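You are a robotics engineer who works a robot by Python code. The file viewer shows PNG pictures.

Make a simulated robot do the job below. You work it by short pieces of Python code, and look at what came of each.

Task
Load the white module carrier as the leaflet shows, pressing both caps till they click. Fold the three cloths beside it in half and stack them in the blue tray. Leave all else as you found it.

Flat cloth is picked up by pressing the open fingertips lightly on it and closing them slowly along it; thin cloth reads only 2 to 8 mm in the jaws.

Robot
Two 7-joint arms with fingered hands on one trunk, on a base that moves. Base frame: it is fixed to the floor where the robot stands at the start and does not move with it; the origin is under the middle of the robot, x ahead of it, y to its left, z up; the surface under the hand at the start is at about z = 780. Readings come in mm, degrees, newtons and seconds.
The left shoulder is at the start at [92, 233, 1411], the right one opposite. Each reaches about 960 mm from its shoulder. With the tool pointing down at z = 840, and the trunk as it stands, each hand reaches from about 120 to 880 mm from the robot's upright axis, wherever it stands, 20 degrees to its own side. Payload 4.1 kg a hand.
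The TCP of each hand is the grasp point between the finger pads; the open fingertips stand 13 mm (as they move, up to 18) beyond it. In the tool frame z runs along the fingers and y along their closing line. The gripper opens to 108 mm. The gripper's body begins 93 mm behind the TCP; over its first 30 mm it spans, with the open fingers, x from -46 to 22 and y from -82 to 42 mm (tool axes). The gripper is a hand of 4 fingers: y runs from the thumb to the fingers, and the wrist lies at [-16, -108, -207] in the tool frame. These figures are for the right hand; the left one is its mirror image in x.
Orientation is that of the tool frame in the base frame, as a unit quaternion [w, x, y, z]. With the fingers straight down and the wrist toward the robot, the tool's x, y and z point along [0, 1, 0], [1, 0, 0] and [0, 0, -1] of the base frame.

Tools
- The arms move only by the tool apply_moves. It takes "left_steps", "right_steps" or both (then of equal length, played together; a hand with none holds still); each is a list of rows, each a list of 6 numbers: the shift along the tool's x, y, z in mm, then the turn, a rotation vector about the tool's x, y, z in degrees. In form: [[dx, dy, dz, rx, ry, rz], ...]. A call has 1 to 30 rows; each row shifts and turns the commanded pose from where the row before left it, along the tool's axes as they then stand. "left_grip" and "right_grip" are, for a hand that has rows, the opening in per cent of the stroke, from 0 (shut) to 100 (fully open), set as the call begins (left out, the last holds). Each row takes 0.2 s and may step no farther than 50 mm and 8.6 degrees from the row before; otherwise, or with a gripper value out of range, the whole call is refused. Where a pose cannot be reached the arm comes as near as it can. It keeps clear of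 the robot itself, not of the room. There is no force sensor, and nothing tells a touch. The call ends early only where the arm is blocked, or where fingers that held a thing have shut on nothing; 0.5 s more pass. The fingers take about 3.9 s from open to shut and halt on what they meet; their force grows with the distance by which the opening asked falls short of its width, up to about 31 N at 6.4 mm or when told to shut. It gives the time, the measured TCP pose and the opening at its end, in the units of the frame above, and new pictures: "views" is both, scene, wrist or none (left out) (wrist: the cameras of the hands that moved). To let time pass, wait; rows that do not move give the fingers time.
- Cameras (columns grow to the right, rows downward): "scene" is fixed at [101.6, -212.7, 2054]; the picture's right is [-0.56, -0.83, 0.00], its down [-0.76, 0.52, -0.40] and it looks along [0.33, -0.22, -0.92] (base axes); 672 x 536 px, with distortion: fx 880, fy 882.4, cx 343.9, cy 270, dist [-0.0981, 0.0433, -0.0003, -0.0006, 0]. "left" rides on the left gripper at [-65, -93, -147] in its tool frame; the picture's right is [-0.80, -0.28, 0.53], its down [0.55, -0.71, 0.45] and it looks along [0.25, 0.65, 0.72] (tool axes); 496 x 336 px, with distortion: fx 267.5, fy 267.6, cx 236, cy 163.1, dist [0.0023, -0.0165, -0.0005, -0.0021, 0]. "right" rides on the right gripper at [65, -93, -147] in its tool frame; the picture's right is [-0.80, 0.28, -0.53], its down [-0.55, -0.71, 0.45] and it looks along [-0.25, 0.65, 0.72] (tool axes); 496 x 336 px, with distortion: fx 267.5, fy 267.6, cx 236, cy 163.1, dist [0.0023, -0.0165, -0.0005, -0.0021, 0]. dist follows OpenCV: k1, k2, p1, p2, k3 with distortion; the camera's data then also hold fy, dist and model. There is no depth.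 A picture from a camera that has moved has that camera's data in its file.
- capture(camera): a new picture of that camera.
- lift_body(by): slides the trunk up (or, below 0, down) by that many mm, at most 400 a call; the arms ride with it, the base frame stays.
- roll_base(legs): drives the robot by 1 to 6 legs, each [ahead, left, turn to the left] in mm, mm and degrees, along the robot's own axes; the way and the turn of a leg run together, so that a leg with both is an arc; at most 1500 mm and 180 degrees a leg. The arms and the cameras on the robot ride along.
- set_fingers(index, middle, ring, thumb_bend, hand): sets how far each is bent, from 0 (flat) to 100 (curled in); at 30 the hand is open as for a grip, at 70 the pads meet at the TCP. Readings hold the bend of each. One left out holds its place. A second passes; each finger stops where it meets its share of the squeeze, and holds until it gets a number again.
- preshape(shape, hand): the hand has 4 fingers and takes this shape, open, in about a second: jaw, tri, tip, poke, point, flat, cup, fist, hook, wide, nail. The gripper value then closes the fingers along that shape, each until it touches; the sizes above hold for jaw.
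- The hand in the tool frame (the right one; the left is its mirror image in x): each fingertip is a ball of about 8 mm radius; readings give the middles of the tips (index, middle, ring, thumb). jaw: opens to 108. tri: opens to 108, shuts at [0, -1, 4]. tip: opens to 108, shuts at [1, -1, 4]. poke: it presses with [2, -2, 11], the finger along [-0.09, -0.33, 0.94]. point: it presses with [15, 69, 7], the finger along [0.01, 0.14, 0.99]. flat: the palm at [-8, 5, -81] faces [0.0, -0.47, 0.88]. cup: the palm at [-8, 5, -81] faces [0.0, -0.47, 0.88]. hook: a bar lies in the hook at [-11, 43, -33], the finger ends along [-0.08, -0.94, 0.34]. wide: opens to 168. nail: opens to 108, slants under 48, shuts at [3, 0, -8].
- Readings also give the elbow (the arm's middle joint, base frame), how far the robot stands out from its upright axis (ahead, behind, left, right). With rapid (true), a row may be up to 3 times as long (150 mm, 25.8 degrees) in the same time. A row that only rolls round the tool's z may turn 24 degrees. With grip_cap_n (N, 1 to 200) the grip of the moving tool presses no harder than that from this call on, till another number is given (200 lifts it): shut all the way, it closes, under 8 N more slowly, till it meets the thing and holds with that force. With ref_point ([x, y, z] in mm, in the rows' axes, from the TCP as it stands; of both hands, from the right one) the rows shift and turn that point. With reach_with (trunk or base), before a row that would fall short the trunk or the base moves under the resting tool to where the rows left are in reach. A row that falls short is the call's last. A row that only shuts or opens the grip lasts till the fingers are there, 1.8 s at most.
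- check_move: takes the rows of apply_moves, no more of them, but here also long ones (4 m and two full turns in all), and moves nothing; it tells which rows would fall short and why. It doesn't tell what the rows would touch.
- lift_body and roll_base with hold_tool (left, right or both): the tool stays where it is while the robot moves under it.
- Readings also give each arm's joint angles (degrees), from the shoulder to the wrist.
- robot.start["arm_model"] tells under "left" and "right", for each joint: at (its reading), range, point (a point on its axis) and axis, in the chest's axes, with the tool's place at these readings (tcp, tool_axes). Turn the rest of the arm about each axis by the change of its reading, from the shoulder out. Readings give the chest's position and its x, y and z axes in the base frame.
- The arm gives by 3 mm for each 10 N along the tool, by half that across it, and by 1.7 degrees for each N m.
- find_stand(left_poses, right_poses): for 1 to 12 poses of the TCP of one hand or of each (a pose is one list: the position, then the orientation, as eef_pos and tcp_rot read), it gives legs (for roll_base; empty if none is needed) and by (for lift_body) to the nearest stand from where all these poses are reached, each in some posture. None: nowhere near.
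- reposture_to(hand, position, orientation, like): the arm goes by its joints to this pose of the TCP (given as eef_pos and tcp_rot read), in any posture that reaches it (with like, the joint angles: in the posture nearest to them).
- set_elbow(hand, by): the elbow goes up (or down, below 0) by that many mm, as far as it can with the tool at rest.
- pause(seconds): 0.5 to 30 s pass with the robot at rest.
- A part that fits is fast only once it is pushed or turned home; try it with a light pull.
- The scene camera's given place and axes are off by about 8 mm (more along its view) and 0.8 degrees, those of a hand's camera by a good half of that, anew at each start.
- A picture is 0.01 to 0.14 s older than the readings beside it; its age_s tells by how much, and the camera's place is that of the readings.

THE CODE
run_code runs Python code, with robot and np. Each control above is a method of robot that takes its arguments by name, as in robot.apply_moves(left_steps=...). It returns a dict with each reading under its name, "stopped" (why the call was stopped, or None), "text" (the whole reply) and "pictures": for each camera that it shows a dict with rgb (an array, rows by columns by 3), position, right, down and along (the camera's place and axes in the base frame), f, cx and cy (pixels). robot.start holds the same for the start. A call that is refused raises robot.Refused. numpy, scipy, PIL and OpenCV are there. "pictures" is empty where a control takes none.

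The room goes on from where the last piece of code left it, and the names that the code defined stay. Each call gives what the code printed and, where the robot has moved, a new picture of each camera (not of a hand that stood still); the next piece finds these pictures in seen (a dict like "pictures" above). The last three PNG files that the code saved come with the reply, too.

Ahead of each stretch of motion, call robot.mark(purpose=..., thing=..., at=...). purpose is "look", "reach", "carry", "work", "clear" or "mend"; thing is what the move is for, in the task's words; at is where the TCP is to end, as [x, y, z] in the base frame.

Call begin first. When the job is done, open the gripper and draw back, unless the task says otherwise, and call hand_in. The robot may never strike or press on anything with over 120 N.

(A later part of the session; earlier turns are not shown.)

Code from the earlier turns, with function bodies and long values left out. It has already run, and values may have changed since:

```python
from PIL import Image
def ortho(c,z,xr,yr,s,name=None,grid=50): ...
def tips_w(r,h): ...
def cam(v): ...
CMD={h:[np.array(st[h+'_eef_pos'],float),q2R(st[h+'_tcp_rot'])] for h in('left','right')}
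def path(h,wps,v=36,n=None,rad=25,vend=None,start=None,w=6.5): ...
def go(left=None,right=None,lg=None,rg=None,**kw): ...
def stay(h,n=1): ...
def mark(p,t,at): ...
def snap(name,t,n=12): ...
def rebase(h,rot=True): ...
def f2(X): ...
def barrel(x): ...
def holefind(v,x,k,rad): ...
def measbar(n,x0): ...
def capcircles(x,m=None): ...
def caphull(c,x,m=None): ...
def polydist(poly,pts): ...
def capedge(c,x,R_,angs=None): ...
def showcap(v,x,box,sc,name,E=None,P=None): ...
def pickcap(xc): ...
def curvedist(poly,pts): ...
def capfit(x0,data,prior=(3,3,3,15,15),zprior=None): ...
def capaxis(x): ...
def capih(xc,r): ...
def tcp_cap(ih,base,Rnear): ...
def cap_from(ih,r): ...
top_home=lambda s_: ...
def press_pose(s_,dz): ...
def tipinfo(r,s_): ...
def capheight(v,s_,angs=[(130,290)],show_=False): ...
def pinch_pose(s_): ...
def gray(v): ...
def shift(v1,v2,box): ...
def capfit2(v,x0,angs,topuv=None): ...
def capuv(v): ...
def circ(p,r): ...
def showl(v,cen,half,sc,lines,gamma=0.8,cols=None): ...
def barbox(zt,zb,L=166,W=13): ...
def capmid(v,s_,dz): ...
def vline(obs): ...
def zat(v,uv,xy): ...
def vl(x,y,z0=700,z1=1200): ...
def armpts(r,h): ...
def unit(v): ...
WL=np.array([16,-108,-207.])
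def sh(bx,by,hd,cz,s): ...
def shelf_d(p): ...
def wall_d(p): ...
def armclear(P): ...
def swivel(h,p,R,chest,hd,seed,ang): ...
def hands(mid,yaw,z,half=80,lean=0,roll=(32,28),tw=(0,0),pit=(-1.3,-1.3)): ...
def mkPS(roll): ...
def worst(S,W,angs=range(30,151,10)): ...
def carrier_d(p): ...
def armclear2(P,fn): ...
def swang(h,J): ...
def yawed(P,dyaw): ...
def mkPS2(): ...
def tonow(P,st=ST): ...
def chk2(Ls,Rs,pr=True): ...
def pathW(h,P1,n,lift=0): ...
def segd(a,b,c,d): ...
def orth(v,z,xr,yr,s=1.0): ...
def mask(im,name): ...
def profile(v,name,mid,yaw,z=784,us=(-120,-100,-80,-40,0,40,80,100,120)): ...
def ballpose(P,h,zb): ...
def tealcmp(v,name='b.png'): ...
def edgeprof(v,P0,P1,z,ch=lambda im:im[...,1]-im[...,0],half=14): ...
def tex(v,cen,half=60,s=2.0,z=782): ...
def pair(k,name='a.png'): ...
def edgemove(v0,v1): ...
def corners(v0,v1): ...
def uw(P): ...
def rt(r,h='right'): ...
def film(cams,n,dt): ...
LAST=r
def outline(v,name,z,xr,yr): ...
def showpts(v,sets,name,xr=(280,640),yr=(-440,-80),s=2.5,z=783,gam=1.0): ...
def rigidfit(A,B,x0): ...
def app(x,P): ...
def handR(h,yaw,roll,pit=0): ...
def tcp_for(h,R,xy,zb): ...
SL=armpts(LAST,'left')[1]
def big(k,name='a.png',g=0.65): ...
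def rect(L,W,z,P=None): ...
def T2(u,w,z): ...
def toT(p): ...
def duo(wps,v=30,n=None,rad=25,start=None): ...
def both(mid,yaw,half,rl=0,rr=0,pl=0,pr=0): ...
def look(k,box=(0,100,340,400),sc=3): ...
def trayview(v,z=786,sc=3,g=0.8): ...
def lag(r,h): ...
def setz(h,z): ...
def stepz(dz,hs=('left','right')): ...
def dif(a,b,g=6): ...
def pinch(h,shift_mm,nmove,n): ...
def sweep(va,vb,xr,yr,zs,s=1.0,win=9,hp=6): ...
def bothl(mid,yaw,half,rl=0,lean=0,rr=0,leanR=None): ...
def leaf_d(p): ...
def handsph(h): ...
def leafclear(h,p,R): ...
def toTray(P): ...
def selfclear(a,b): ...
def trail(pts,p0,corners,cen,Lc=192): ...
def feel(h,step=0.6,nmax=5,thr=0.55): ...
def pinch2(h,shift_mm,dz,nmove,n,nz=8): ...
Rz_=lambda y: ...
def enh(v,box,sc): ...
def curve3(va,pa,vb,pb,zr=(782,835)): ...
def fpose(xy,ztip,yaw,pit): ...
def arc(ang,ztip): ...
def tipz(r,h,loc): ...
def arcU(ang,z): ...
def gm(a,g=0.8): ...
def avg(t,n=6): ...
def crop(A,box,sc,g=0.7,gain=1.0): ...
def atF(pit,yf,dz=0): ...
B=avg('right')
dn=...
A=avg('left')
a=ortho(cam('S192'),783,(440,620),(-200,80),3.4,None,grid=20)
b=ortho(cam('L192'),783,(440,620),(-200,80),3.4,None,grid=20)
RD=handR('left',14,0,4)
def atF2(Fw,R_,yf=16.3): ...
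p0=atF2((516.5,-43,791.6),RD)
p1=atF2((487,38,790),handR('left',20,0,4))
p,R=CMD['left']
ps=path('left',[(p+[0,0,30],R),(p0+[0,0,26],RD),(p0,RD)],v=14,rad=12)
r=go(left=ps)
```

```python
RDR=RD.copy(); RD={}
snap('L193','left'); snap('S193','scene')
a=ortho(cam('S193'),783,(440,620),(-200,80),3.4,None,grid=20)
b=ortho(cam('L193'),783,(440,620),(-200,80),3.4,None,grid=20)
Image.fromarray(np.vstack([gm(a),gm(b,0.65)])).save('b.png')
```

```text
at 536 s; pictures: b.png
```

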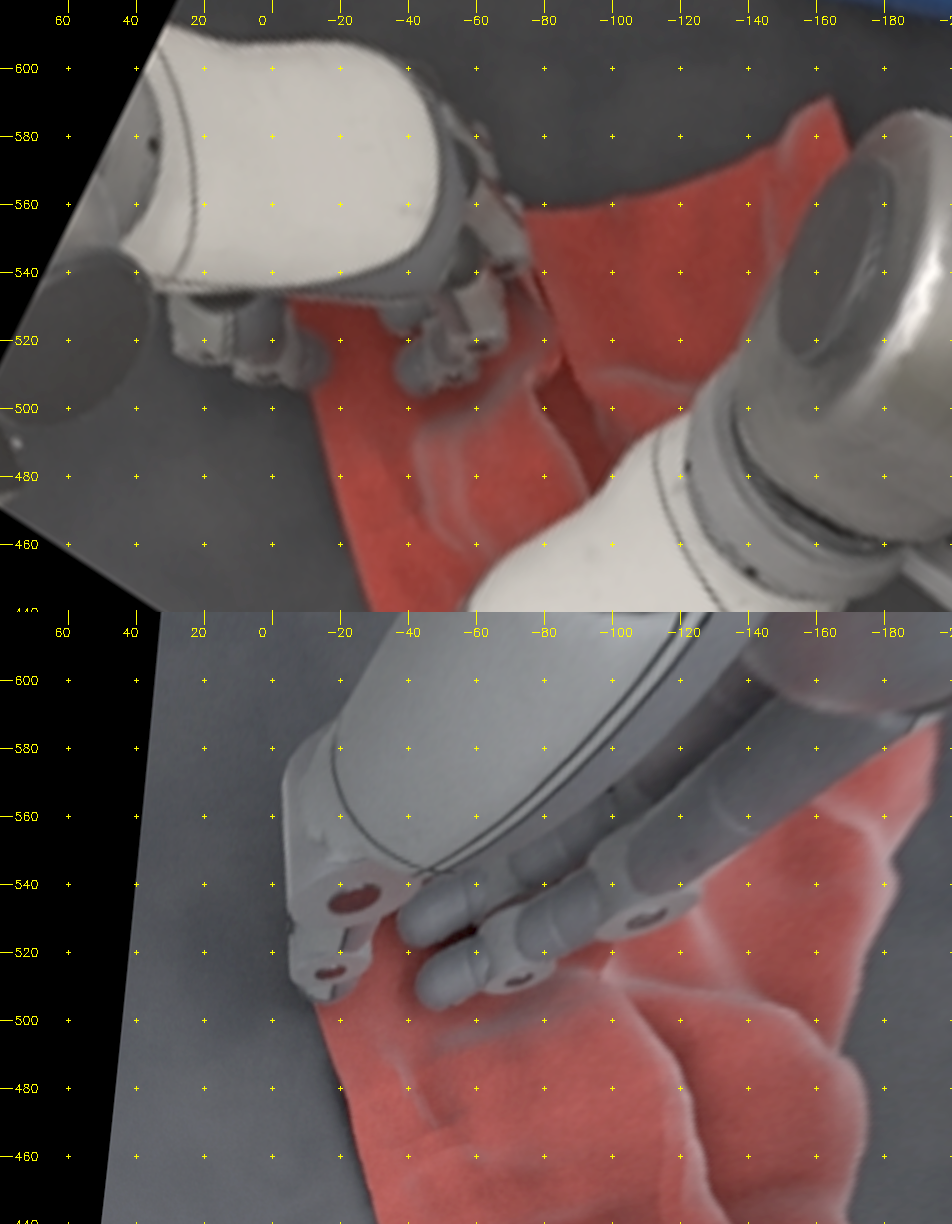

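```python
p,R=CMD['left']
r=go(left=[setz('left',p[2]-1.6)])
b,zs=feel('left',step=0.6,nmax=3,thr=0.5)
print(tips_w(LAST,'left'),LAST['left_fingertips'])
```

```text
left t 536.6 pos [513.  -27.1 794.2] err [ 1.33  0.66 -1.33] roterr [-0.29 -0.1   0.56] w 14.8 q [  76.   76. -118.  125.   88.  -16.  -33.]
left t 537.3 pos [512.9 -27.4 793.8] err [ 1.23  0.36 -1.13] roterr [-0.29 -0.1   0.56] w 15.0 q [  76.   75. -118.  125.   88.  -16.  -33.]
left t 538.0 pos [512.7 -28.1 794.2] err [ 1.03 -0.34 -0.13] roterr [-0.41 -0.12  0.45] w 14.8 q [  76.   75. -118.  125.   89.  -16.  -33.]
baseline -1.33 z [793.8, 794.2] lag 1.2
[[508.38 -43.52 788.63]
 [525.98 -40.99 789.58]
 [542.32 -37.49 793.22]
 [508.56 -10.53 792.43]] [[-7.8, 14.3, 4.7], [9.9, 15.9, 3.6], [26.6, 16.1, -0.1], [0.1, -17.9, 2.9]]
at 538 s; pictures: scene
```

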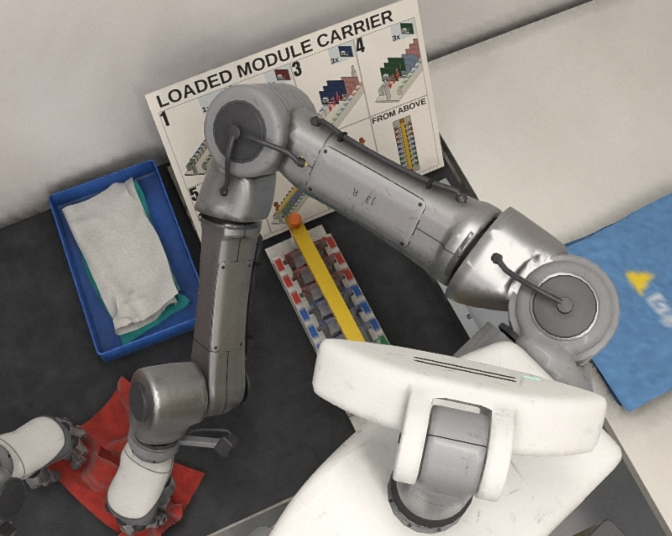

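```python
p,R=CMD['left']; R1=handR('left',18,0,4)
p1=atF2((487,38,790),R1); p1[2]=p[2]+0.1
pm=(p+p1)/2+np.array([3,1,0])
mark('mend','red cloth',p1)
ps=path('left',[(pm,handR('left',16,0,4)),(p1,R1)],v=9,rad=30); print(len(ps))
r=go(left=ps)
print(r['stopped'],tips_w(r,'left'),r['left_fingertips'])
snap('L194','left'); snap('S194','scene'); snap('R194','right')
a=ortho(cam('S194'),783,(420,620),(-200,100),3.3,None,grid=20)
b=ortho(cam('L194'),783,(420,620),(-200,100),3.3,None,grid=20)
Image.fromarray(np.vstack([gm(a),gm(b,0.65)])).save('b.png'); big(194)
```

```text
13
left t 541.1 pos [482.6  51.8 794.2] err [ 1.48 -1.06 -0.23] roterr [-0.16 -0.07  0.51] w 15.8 q [  70.   85. -110.  122.  109.  -21.  -56.]
None [[479.02  35.2  788.61]
 [497.73  38.71 789.63]
 [512.8   44.47 793.17]
 [477.26  69.05 792.51]] [[-8.4, 15.1, 4.6], [10.5, 17.3, 3.4], [26.6, 16.1, -0.1], [0.1, -17.9, 2.9]]
at 541 s; pictures: scene, left, b.png, a.png
```

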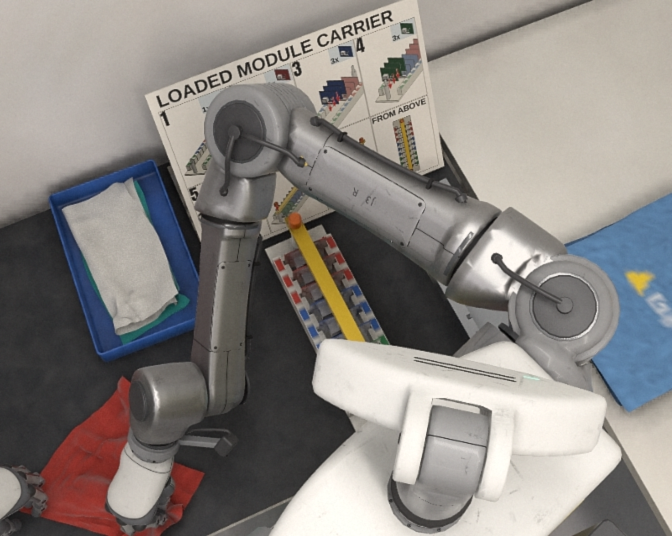

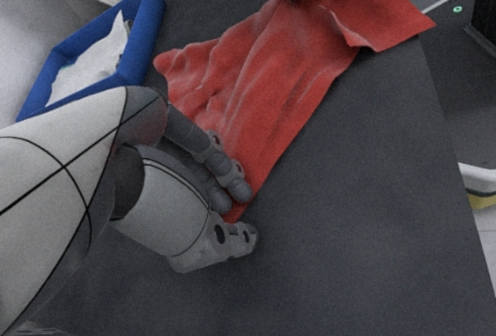

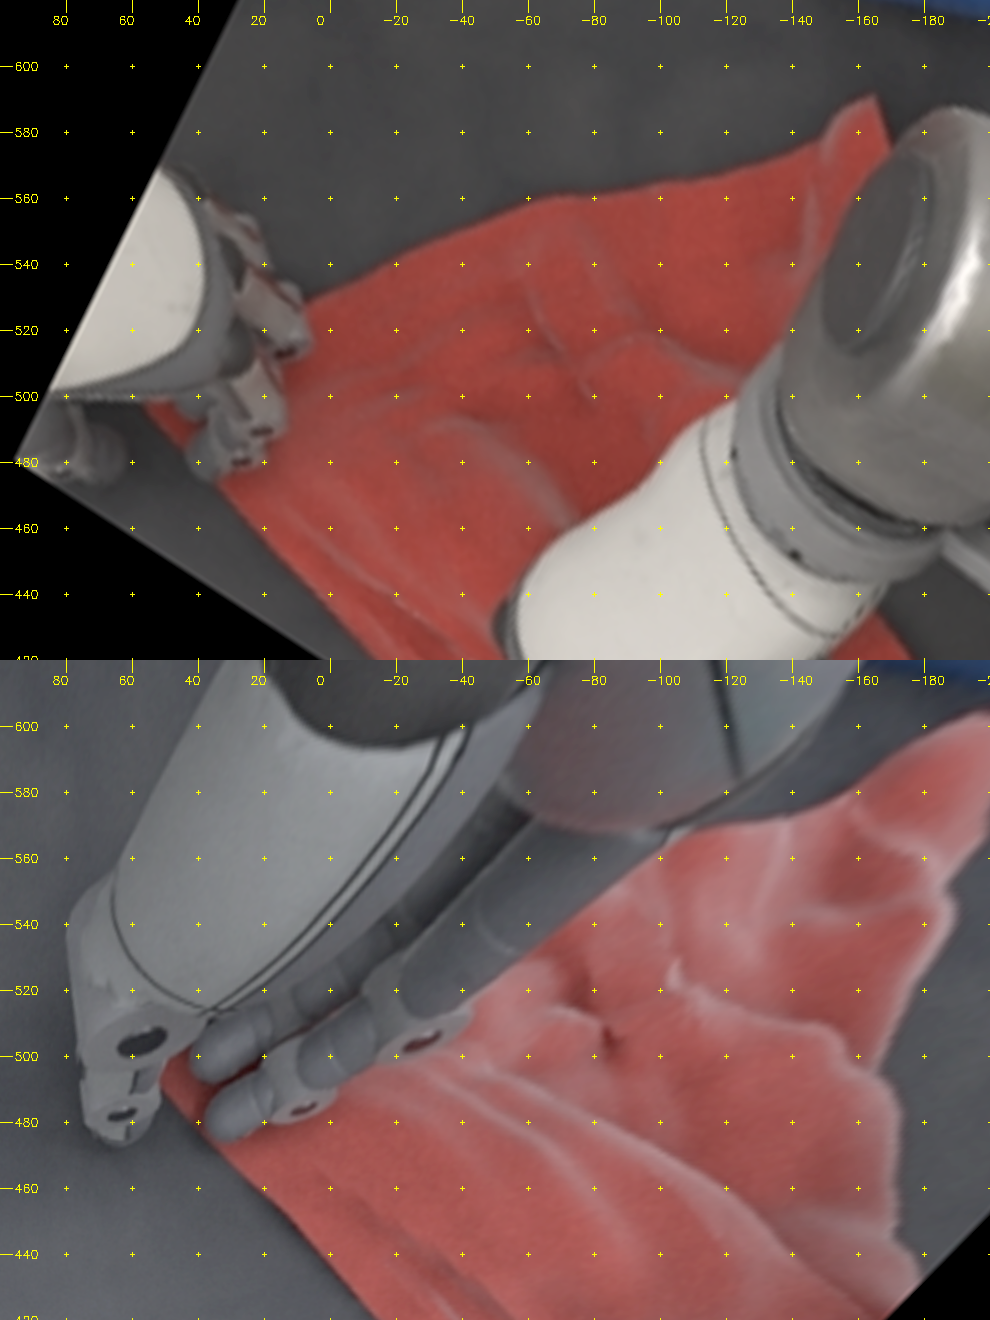

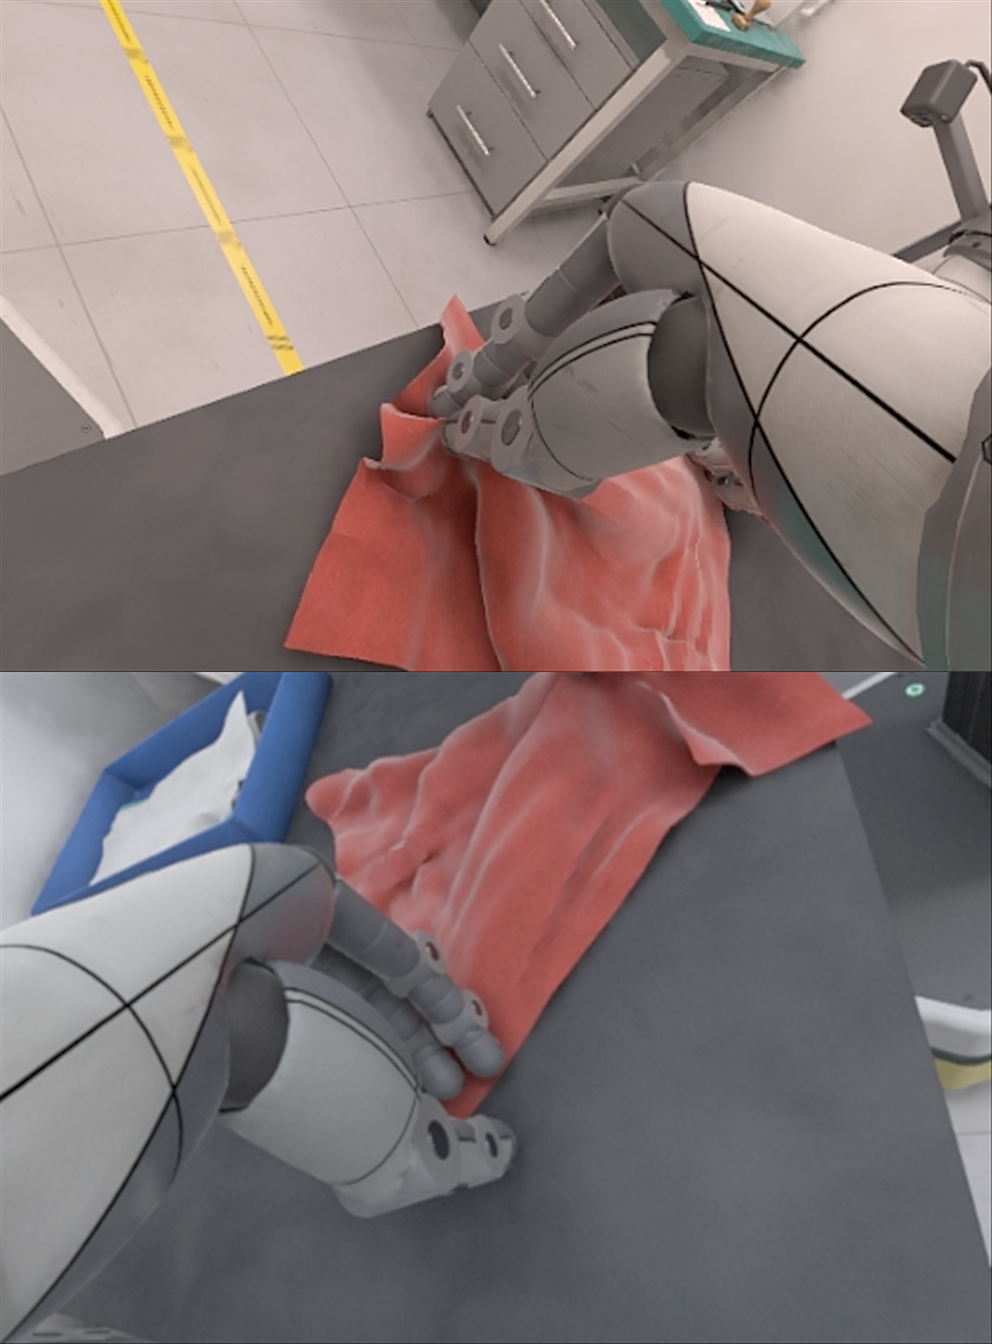

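```python
RM=handR('left',20,0,-0.5)
pt=np.array([530.5,-63,796.2]); p,R=CMD['left']
print(selfclear((pt,RM),tuple(CMD['right'])))
ps=path('left',[(p+[0,0,26],R),(pt+[0,0,26],RM),(pt,RM)],v=20,rad=13); print(len(ps))
mark('reach','red cloth',pt)
r=go(left=ps[:2])
r=go(left=ps[2:],lg=39)
print(r['stopped'],tips_w(r,'left'),r['left_fingertips'])
snap('L195','left'); snap('S195','scene')
a=ortho(cam('S195'),783,(420,620),(-200,100),3.3,None,grid=20)
b=ortho(cam('L195'),783,(420,620),(-200,100),3.3,None,grid=20)
Image.fromarray(np.vstack([gm(a),gm(b,0.65)])).save('b.png')
A=avg('left'); Image.fromarray(crop(A,(170,140,320,290),6.5,0.8,1.7)).save('a.png')
```

```text
53.060016604916555
12
left t 542.0 pos [481.5  52.4 810.1] err [ 0.25 -0.15 -1.21] roterr [-0.04 -0.05  0.51] w 15.8 q [  73.   87. -112.  124.  110.  -22.  -56.]
left t 544.5 pos [532.1 -62.5 794.8] err [ 1.6  0.5 -1.4] roterr [-0.06 -0.1   0.3 ] w 39.1 q [  70.   74. -112.  125.   70.  -12.  -11.]
None [[532.94 -93.05 790.8 ]
 [550.83 -85.47 790.76]
 [567.35 -80.26 794.54]
 [523.83 -34.37 791.41]] [[-9.5, 29.0, 4.3], [9.9, 27.9, 4.3], [27.2, 28.6, 0.5], [1.7, -29.3, 3.1]]
at 545 s; pictures: scene, left, b.png, a.png
```

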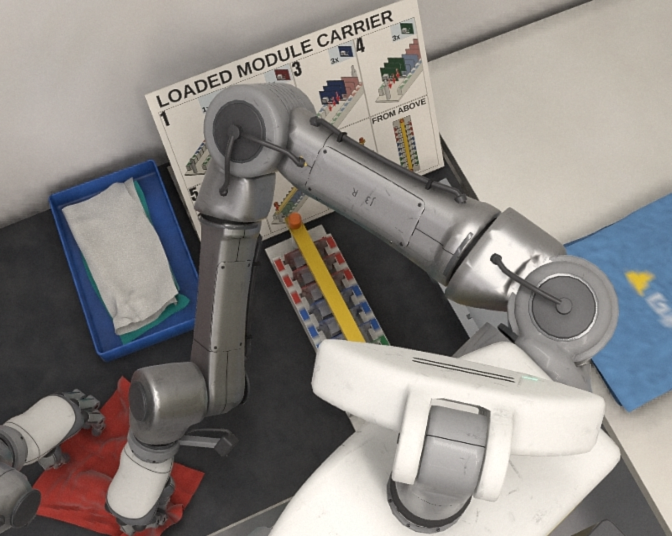

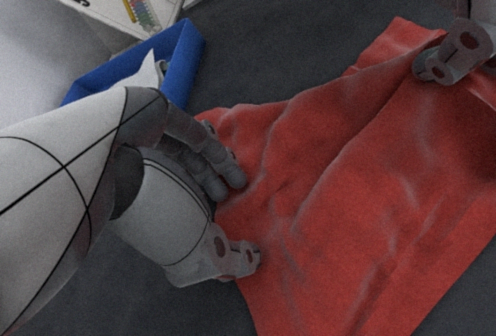

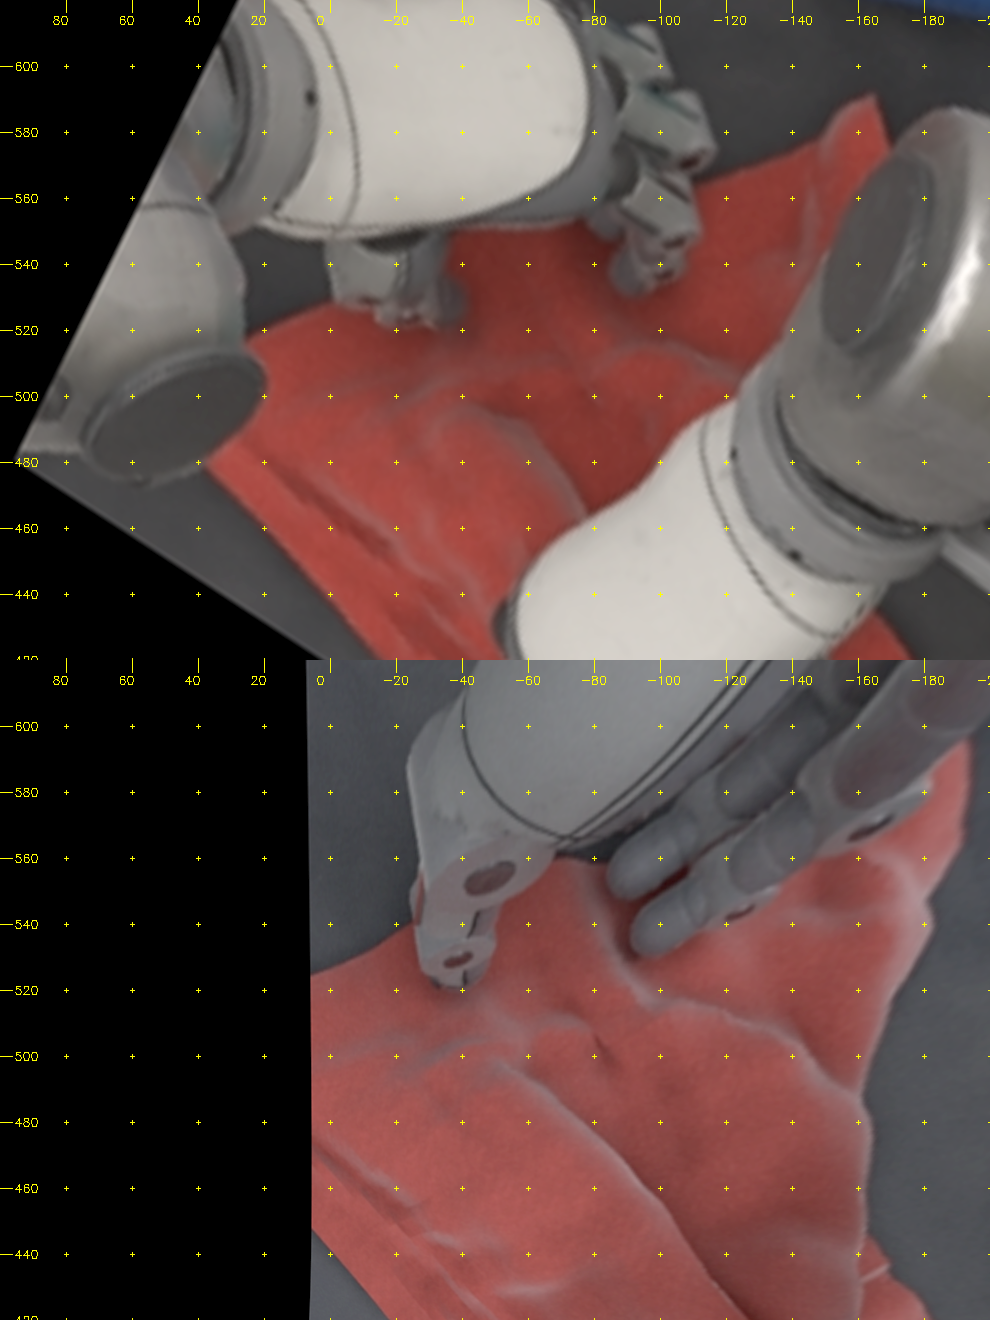

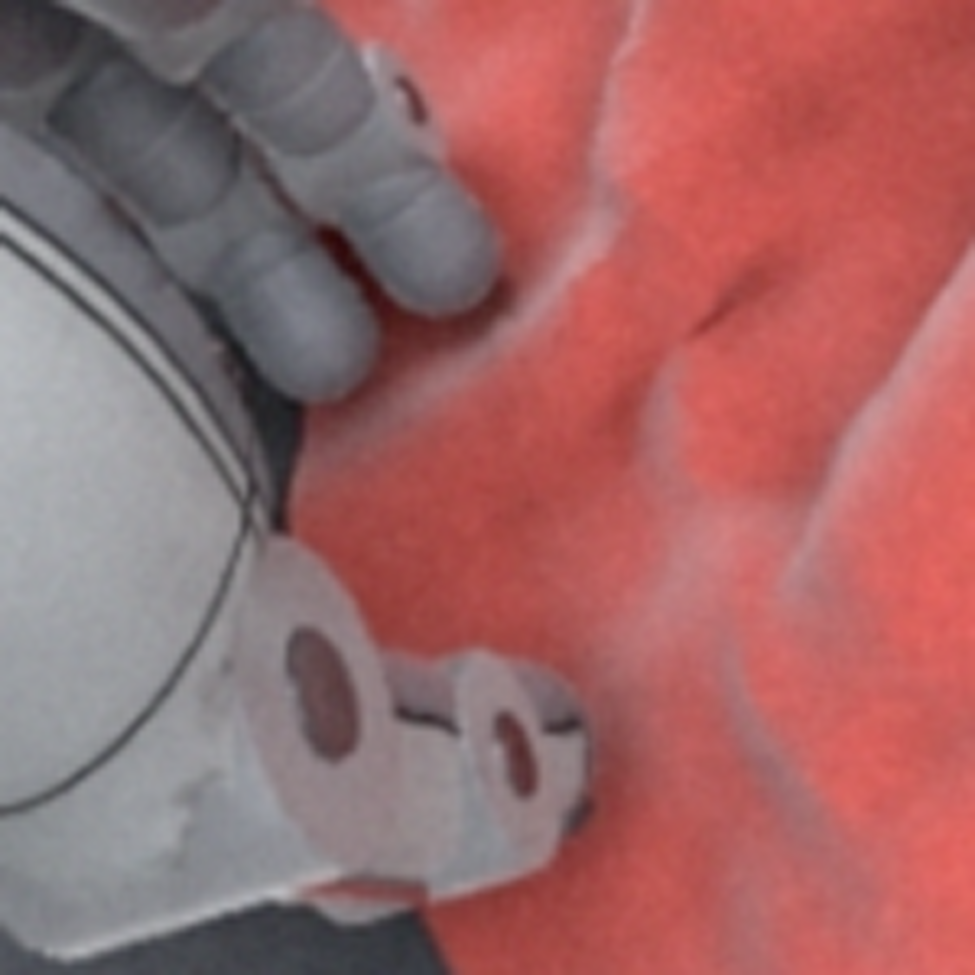

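```python
p,R=CMD['left']; q=p+np.array([-6,-1.5,0])
r=go(left=[((p+q)/2+[0,0,0.3],R),(q,R),(q-[0,0,1.0],handR('left',20,0,-0.8))])
print(tips_w(r,'left')[:,2])
b,zs=feel('left',step=0.5,nmax=4,thr=0.5)
print(tips_w(LAST,'left'),LAST['left_fingertips'])
```

```text
left t 545.6 pos [525.2 -64.2 793.8] err [ 0.7  0.3 -1.4] roterr [ 0.24 -0.1   0.3 ] w 39.1 q [  68.   75. -111.  126.   67.  -13.   -9.]
[789.8  789.76 793.54 790.41]
left t 546.3 pos [525.2 -64.4 793.5] err [ 0.7  0.1 -1.2] roterr [ 0.24 -0.1   0.3 ] w 39.3 q [  68.   75. -111.  126.   67.  -13.   -9.]
left t 547.0 pos [525.3 -64.4 793.1] err [ 0.8  0.1 -1.1] roterr [ 0.24 -0.1   0.3 ] w 42.9 q [  68.   75. -111.  126.   67.  -13.   -9.]
left t 547.7 pos [525.4 -64.5 792.9] err [ 0.9  0.  -0.8] roterr [ 0.24 -0.1   0.3 ] w 43.9 q [  68.   75. -111.  126.   67.  -13.   -9.]
baseline -1.4 z [793.5, 793.1, 792.9] lag 0.6
[[526.24 -95.05 788.9 ]
 [544.2  -89.14 789.47]
 [560.65 -82.26 792.64]
 [517.72 -35.95 789.21]] [[-9.5, 29.0, 4.3], [9.4, 29.5, 3.7], [27.2, 28.6, 0.5], [2.4, -29.5, 3.4]]
at 548 s; pictures: scene, left
```

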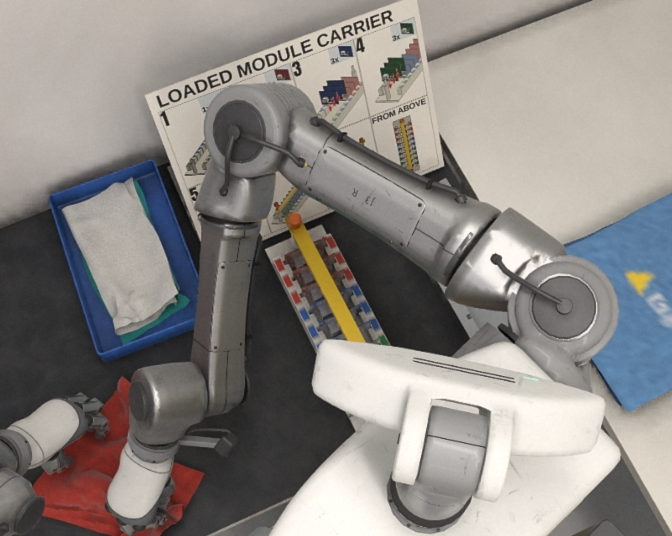

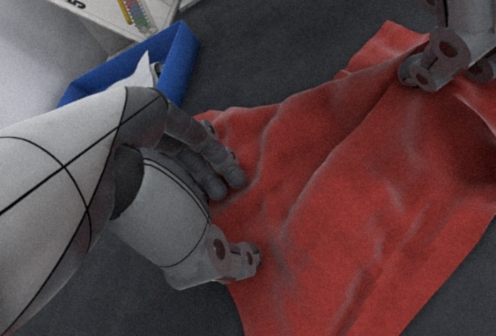

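```python
r=pinch2('left',16,0.4,8,10,nz=6)
print(r['stopped'],tips_w(r,'left'),r['left_fingertips'],r['left_bend'])
snap('L196','left'); snap('S196','scene')
a=ortho(cam('S196'),783,(420,620),(-200,100),3.3,None,grid=20)
b=ortho(cam('L196'),783,(420,620),(-200,100),3.3,None,grid=20)
Image.fromarray(np.vstack([gm(a),gm(b,0.65)])).save('b.png')
A=avg('left'); Image.fromarray(crop(A,(170,140,320,290),6.5,0.8,1.7)).save('a.png')
```

```text
left t 549.0 pos [522.2 -55.7 792.7] err [ 3.17 -6.24 -0.6 ] roterr [-0.1  -0.16  0.3 ] w 8.4 q [  70.   76. -113.  126.   70.  -11.  -12.]
STOPPED time_s: 549.0
left_eef_pos: [522.2, -55.7, 792.7]
left_tcp_rot: [0.008, 0.985, 0.171, 0.0]
left_gripper_width: 8.4
left_shape: jaw
left_bend: [67.0, 68.0, 67.0, 70.0]
left_fingertips: [[-7.8, 11.7, 4.1], [10.0, 10.7, 2.7], [26.1, 11.9, -0.5], [-2.0, -3.1, 0.7]]
left_joint angles: [69.7, 75.6, -113.1, 125.7, 69.9, -11.3, -12.3]
left_elbow: [322.0, 229.0, 1238.0]
right_eef_pos: [379.7, -115.3, 823.6]
right_tcp_rot: [-0.002, -0.227, 0.974, 0.005]
right_gripper_width: 0.0
right_shape: jaw
right_bend: [68.0, 71.0, 72.0, 70.0]
right_fingertips: [[11.2, 5.6, 4.7], [-11.1, 7.5, 2.6], [-27.4, 1.4, 0.3], [2.3, -2.2, 1.5]]
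right_joint angles: [92.7, 9.1, -116.9, 112.9, 27.4, -18.7, 56.8]
right_elbow: [585.0, -454.0, 1219.0]
left joints allow a turn about the tool's z of: [0.0, 0.0]
trunk travel left (down, up): [-725.0, 215.0]
robot x, y, heading: [102.1, -362.9, 7.7]
stands out: [540.0, 290.0, 640.0, 310.0]
chest position: [105.6, -360.8, 1218.1]
chest axes: [[0.9912, 0.1325, -0.0036], [-0.1325, 0.9912, -0.0021], [0.0033, 0.0025, 1.0]]
stopped in row 5 (left hand): the held thing left the tool; the commanded pose is now the measured one
stopped in row 5 (left hand): the held thing left the tool; the commanded pose is now the measured one [[518.81 -69.41 788.81]
 [535.23 -62.44 790.14]
 [550.78 -58.1  793.32]
 [519.27 -53.47 791.96]] [[-7.8, 11.7, 4.1], [10.0, 10.7, 2.7], [26.1, 11.9, -0.5], [-2.0, -3.1, 0.7]] [67.0, 68.0, 67.0, 70.0]
at 550 s; pictures: scene, left, b.png, a.png
```

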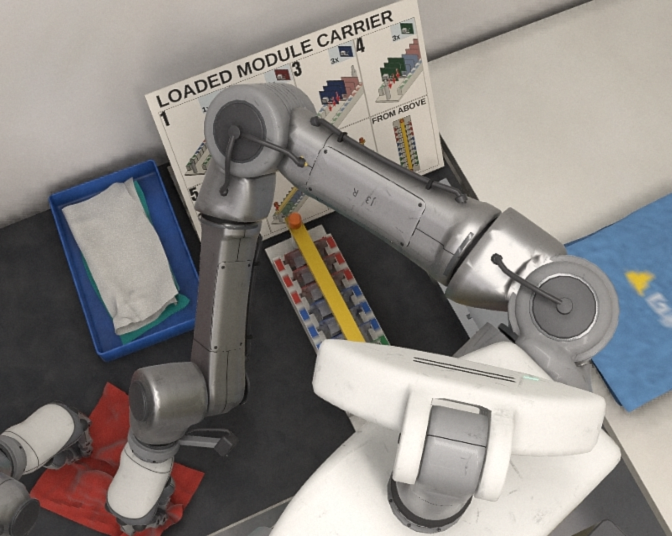

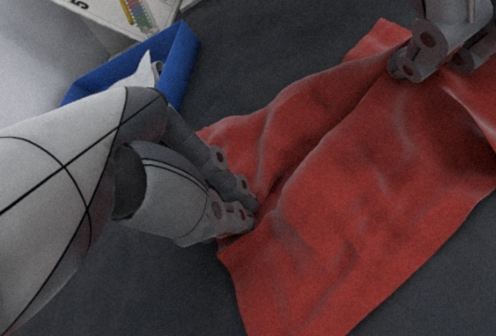

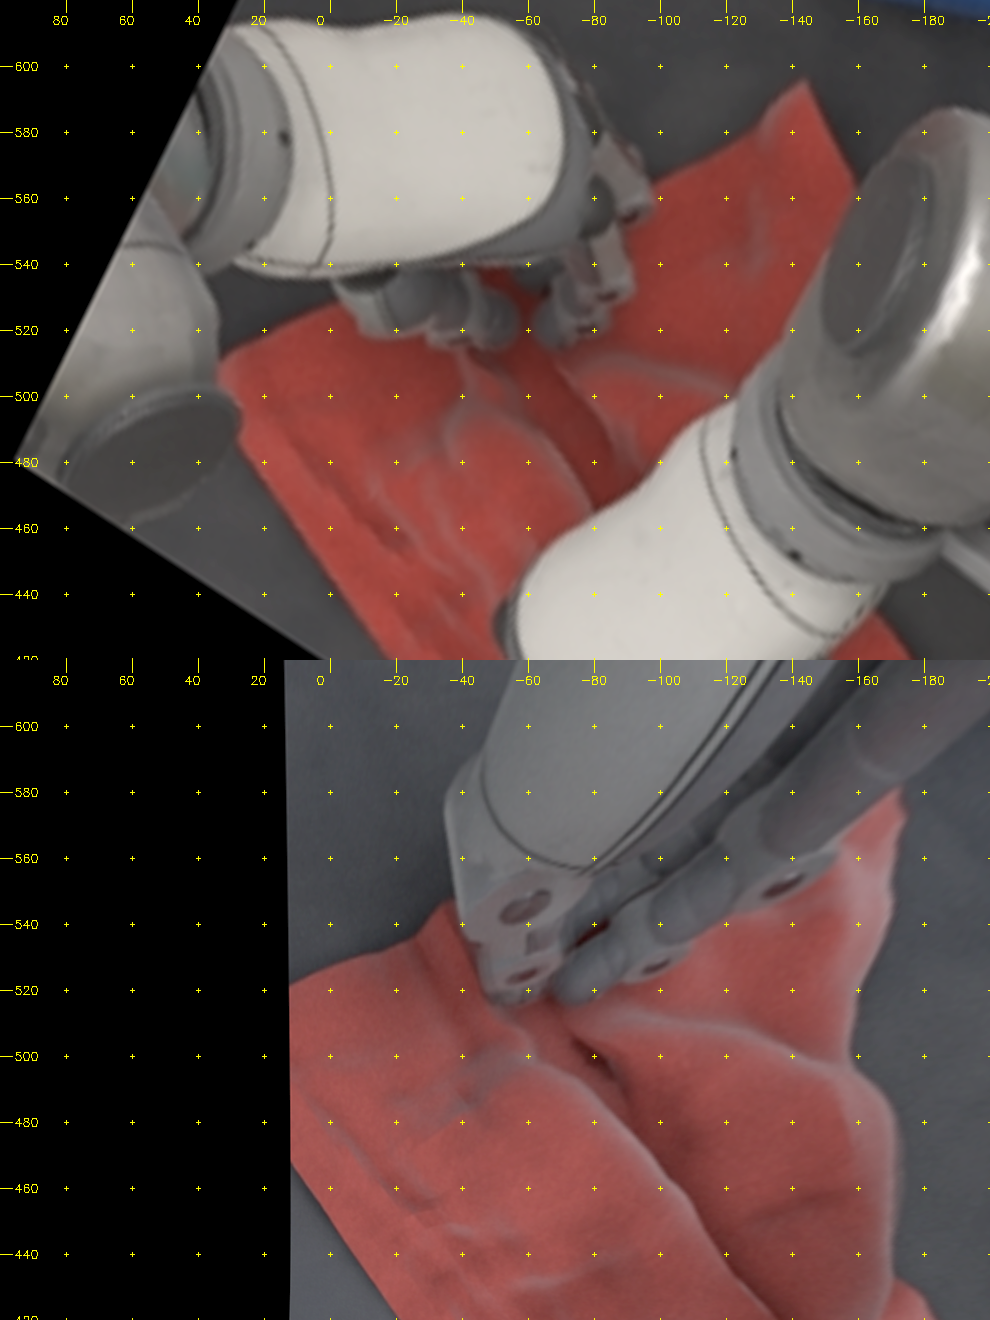

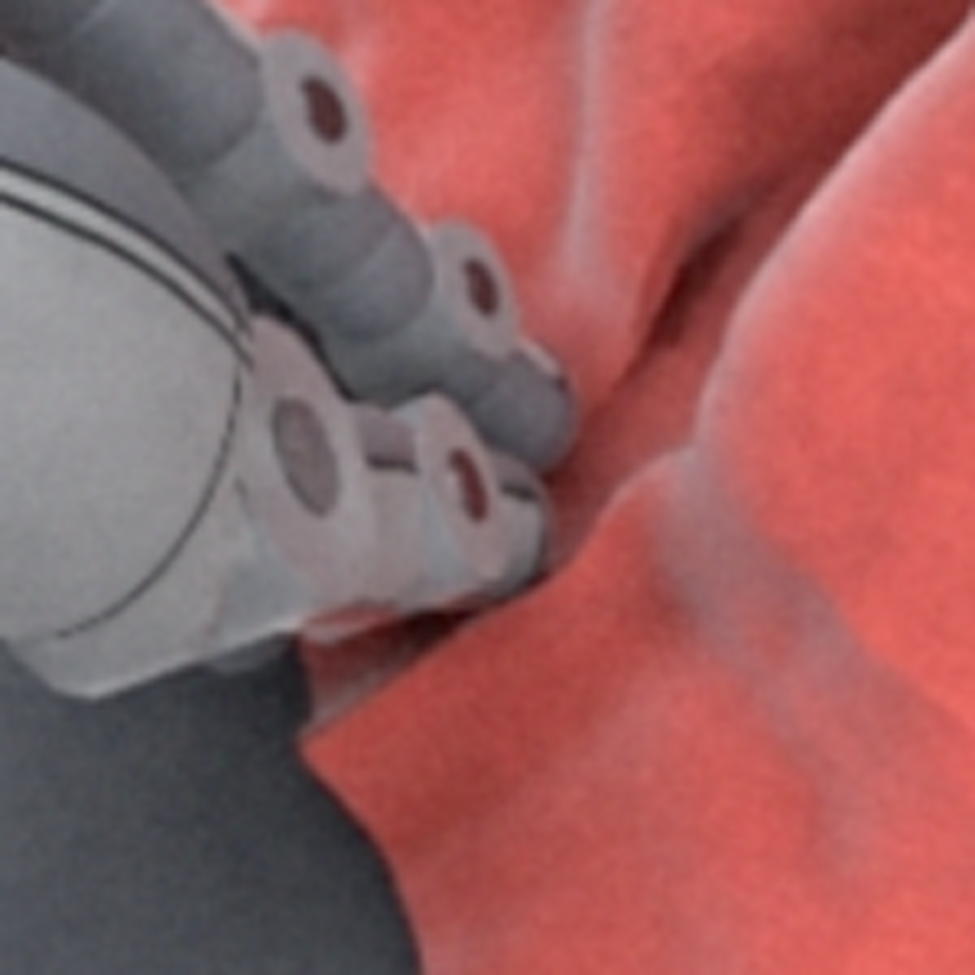

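```python
import linecache,re
keys=sorted([k for k in linecache.cache if re.fullmatch(r'code\d+',k)],key=lambda k:int(k[4:]))
print(keys[-1],len(keys))
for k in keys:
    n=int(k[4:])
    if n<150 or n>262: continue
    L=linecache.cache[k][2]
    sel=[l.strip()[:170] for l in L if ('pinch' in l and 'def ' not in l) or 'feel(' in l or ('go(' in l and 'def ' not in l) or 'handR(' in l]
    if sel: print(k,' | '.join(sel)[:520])
```

```text
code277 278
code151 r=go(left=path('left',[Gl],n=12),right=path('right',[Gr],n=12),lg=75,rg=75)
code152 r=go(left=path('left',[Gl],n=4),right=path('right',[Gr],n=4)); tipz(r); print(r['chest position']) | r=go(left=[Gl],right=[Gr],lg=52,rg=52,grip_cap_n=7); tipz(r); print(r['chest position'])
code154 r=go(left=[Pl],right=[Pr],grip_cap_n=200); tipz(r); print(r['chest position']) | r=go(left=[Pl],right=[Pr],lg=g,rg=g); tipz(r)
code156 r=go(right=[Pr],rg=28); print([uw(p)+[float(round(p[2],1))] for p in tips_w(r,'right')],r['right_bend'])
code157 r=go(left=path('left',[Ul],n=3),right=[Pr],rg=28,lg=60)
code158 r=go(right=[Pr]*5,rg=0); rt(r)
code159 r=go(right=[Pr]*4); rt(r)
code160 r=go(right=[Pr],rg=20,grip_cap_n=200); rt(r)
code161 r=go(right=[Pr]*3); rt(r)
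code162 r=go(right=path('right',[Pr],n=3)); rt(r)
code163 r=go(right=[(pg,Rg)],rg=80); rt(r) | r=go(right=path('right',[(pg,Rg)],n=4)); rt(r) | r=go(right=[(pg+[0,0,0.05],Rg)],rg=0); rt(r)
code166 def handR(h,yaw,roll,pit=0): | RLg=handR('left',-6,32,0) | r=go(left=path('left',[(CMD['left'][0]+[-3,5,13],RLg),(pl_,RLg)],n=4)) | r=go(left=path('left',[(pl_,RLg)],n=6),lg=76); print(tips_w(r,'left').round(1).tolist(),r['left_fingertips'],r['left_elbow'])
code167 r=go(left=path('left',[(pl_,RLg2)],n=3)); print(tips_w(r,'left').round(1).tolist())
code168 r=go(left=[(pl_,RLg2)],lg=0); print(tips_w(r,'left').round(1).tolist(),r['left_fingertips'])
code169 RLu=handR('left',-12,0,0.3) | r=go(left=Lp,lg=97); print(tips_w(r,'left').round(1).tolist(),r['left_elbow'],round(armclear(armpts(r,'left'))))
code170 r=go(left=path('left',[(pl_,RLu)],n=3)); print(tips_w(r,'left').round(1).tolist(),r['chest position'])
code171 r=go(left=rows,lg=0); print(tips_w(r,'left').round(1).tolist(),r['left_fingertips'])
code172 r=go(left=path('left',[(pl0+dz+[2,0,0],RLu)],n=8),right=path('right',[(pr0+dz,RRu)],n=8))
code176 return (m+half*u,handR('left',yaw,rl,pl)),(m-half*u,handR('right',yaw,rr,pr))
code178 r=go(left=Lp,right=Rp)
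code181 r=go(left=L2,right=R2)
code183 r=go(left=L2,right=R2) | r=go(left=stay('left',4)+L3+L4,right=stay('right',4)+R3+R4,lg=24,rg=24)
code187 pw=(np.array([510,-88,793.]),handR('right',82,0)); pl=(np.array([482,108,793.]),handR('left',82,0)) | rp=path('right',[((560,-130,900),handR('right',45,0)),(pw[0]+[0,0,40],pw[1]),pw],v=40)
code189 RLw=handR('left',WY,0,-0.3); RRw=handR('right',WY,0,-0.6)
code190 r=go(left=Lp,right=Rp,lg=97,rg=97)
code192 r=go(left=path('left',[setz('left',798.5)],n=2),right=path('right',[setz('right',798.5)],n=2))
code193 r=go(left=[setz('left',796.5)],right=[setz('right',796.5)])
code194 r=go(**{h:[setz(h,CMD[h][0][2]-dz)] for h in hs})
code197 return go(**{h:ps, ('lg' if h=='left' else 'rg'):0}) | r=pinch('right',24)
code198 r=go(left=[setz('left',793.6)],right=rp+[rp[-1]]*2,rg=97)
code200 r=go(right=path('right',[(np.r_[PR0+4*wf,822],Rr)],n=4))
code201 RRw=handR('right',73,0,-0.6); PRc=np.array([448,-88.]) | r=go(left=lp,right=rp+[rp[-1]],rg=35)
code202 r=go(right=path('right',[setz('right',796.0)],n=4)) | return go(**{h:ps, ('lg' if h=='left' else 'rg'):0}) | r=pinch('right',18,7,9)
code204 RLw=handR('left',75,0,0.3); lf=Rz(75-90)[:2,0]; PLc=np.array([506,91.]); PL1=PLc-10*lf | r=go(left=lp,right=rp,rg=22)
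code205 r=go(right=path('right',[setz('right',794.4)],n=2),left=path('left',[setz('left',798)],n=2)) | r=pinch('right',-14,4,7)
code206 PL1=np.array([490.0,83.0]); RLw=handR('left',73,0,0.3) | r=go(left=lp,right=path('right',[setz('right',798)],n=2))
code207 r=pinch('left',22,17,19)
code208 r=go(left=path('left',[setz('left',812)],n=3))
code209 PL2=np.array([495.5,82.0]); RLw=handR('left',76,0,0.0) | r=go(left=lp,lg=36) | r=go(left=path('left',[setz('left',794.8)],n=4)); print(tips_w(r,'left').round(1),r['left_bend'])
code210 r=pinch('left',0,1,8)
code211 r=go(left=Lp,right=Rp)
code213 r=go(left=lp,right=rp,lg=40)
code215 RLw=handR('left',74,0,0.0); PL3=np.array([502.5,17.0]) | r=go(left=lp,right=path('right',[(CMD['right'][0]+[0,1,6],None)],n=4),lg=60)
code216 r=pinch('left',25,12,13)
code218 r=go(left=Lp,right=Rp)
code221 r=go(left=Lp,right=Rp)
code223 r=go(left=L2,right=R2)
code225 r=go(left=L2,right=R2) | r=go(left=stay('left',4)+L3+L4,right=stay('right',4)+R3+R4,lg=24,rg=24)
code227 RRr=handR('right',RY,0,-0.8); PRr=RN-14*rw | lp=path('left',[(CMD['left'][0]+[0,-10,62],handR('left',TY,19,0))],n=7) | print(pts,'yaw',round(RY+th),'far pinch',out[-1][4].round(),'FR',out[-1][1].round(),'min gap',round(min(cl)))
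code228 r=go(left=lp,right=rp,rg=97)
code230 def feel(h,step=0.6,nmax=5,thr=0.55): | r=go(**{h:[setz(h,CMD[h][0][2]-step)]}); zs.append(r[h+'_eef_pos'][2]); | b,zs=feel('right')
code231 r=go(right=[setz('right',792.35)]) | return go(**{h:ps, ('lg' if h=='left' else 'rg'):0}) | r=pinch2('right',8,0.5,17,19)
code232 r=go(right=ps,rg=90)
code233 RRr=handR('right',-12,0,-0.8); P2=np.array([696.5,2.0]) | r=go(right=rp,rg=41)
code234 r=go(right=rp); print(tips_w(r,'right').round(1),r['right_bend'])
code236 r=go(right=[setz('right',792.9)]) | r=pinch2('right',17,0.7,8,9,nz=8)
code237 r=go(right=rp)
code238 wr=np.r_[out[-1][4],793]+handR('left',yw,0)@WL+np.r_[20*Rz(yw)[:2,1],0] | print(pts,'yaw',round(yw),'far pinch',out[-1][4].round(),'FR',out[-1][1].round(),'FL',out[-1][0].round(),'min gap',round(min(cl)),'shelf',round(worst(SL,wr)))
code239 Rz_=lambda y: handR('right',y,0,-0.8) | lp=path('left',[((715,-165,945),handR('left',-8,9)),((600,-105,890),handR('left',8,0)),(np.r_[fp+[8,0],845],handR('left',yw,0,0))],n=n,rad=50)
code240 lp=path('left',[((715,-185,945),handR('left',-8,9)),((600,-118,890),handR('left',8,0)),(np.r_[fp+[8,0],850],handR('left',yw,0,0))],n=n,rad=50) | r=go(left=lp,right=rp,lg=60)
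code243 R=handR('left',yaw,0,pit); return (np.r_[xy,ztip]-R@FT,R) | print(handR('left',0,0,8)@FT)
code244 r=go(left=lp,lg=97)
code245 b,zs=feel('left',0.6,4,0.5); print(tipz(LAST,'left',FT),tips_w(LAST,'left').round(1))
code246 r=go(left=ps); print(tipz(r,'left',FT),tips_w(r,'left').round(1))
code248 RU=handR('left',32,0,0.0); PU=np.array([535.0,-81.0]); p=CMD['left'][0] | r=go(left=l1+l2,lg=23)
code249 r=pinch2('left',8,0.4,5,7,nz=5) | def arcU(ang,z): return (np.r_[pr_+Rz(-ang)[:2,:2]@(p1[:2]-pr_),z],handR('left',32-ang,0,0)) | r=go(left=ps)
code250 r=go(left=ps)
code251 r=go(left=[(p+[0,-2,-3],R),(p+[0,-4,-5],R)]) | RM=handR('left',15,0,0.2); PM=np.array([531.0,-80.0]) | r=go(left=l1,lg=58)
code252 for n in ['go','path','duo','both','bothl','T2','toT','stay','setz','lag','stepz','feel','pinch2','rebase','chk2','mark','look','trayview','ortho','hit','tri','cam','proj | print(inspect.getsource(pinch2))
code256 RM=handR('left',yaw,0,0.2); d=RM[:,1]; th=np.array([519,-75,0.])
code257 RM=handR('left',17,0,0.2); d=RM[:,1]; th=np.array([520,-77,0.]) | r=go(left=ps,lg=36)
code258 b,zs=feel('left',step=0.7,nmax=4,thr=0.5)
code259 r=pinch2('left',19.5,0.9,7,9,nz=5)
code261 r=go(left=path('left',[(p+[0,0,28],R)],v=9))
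at 550 s; pictures: none, as the robot has not moved
```

```python
rebase('left')
p,R=CMD['left']; print(p)
mark('carry','red cloth',p+[0,0,30])
r=go(left=stay('left',2)+path('left',[(p+[0,0,30],R)],v=9))
print(r['stopped'],r['left_fingertips'])
snap('L197','left'); snap('S197','scene'); snap('R197','right')
a=ortho(cam('S197'),783,(420,620),(-200,100),3.3,None,grid=20)
b=ortho(cam('L197'),783,(420,620),(-200,100),3.3,None,grid=20)
Image.fromarray(np.vstack([gm(a),gm(b,0.65)])).save('b.png')
A=avg('left'); Image.fromarray(crop(A,(170,140,320,290),6.5,0.8,1.7)).save('a.png')
```

```text
[522.2 -55.7 792.7]
left t 552.1 pos [522.2 -55.5 823.2] err [0.  0.2 0.5] roterr [ 0.11  0.02 -0.  ] w 0.0 q [  75.   78. -115.  129.   75.  -13.  -15.]
None [[-9.5, 6.1, 5.5], [11.4, -1.9, 1.4], [27.1, 4.3, 0.7], [-2.0, -3.1, 0.7]]
at 552 s; pictures: scene, left, b.png, a.png
```

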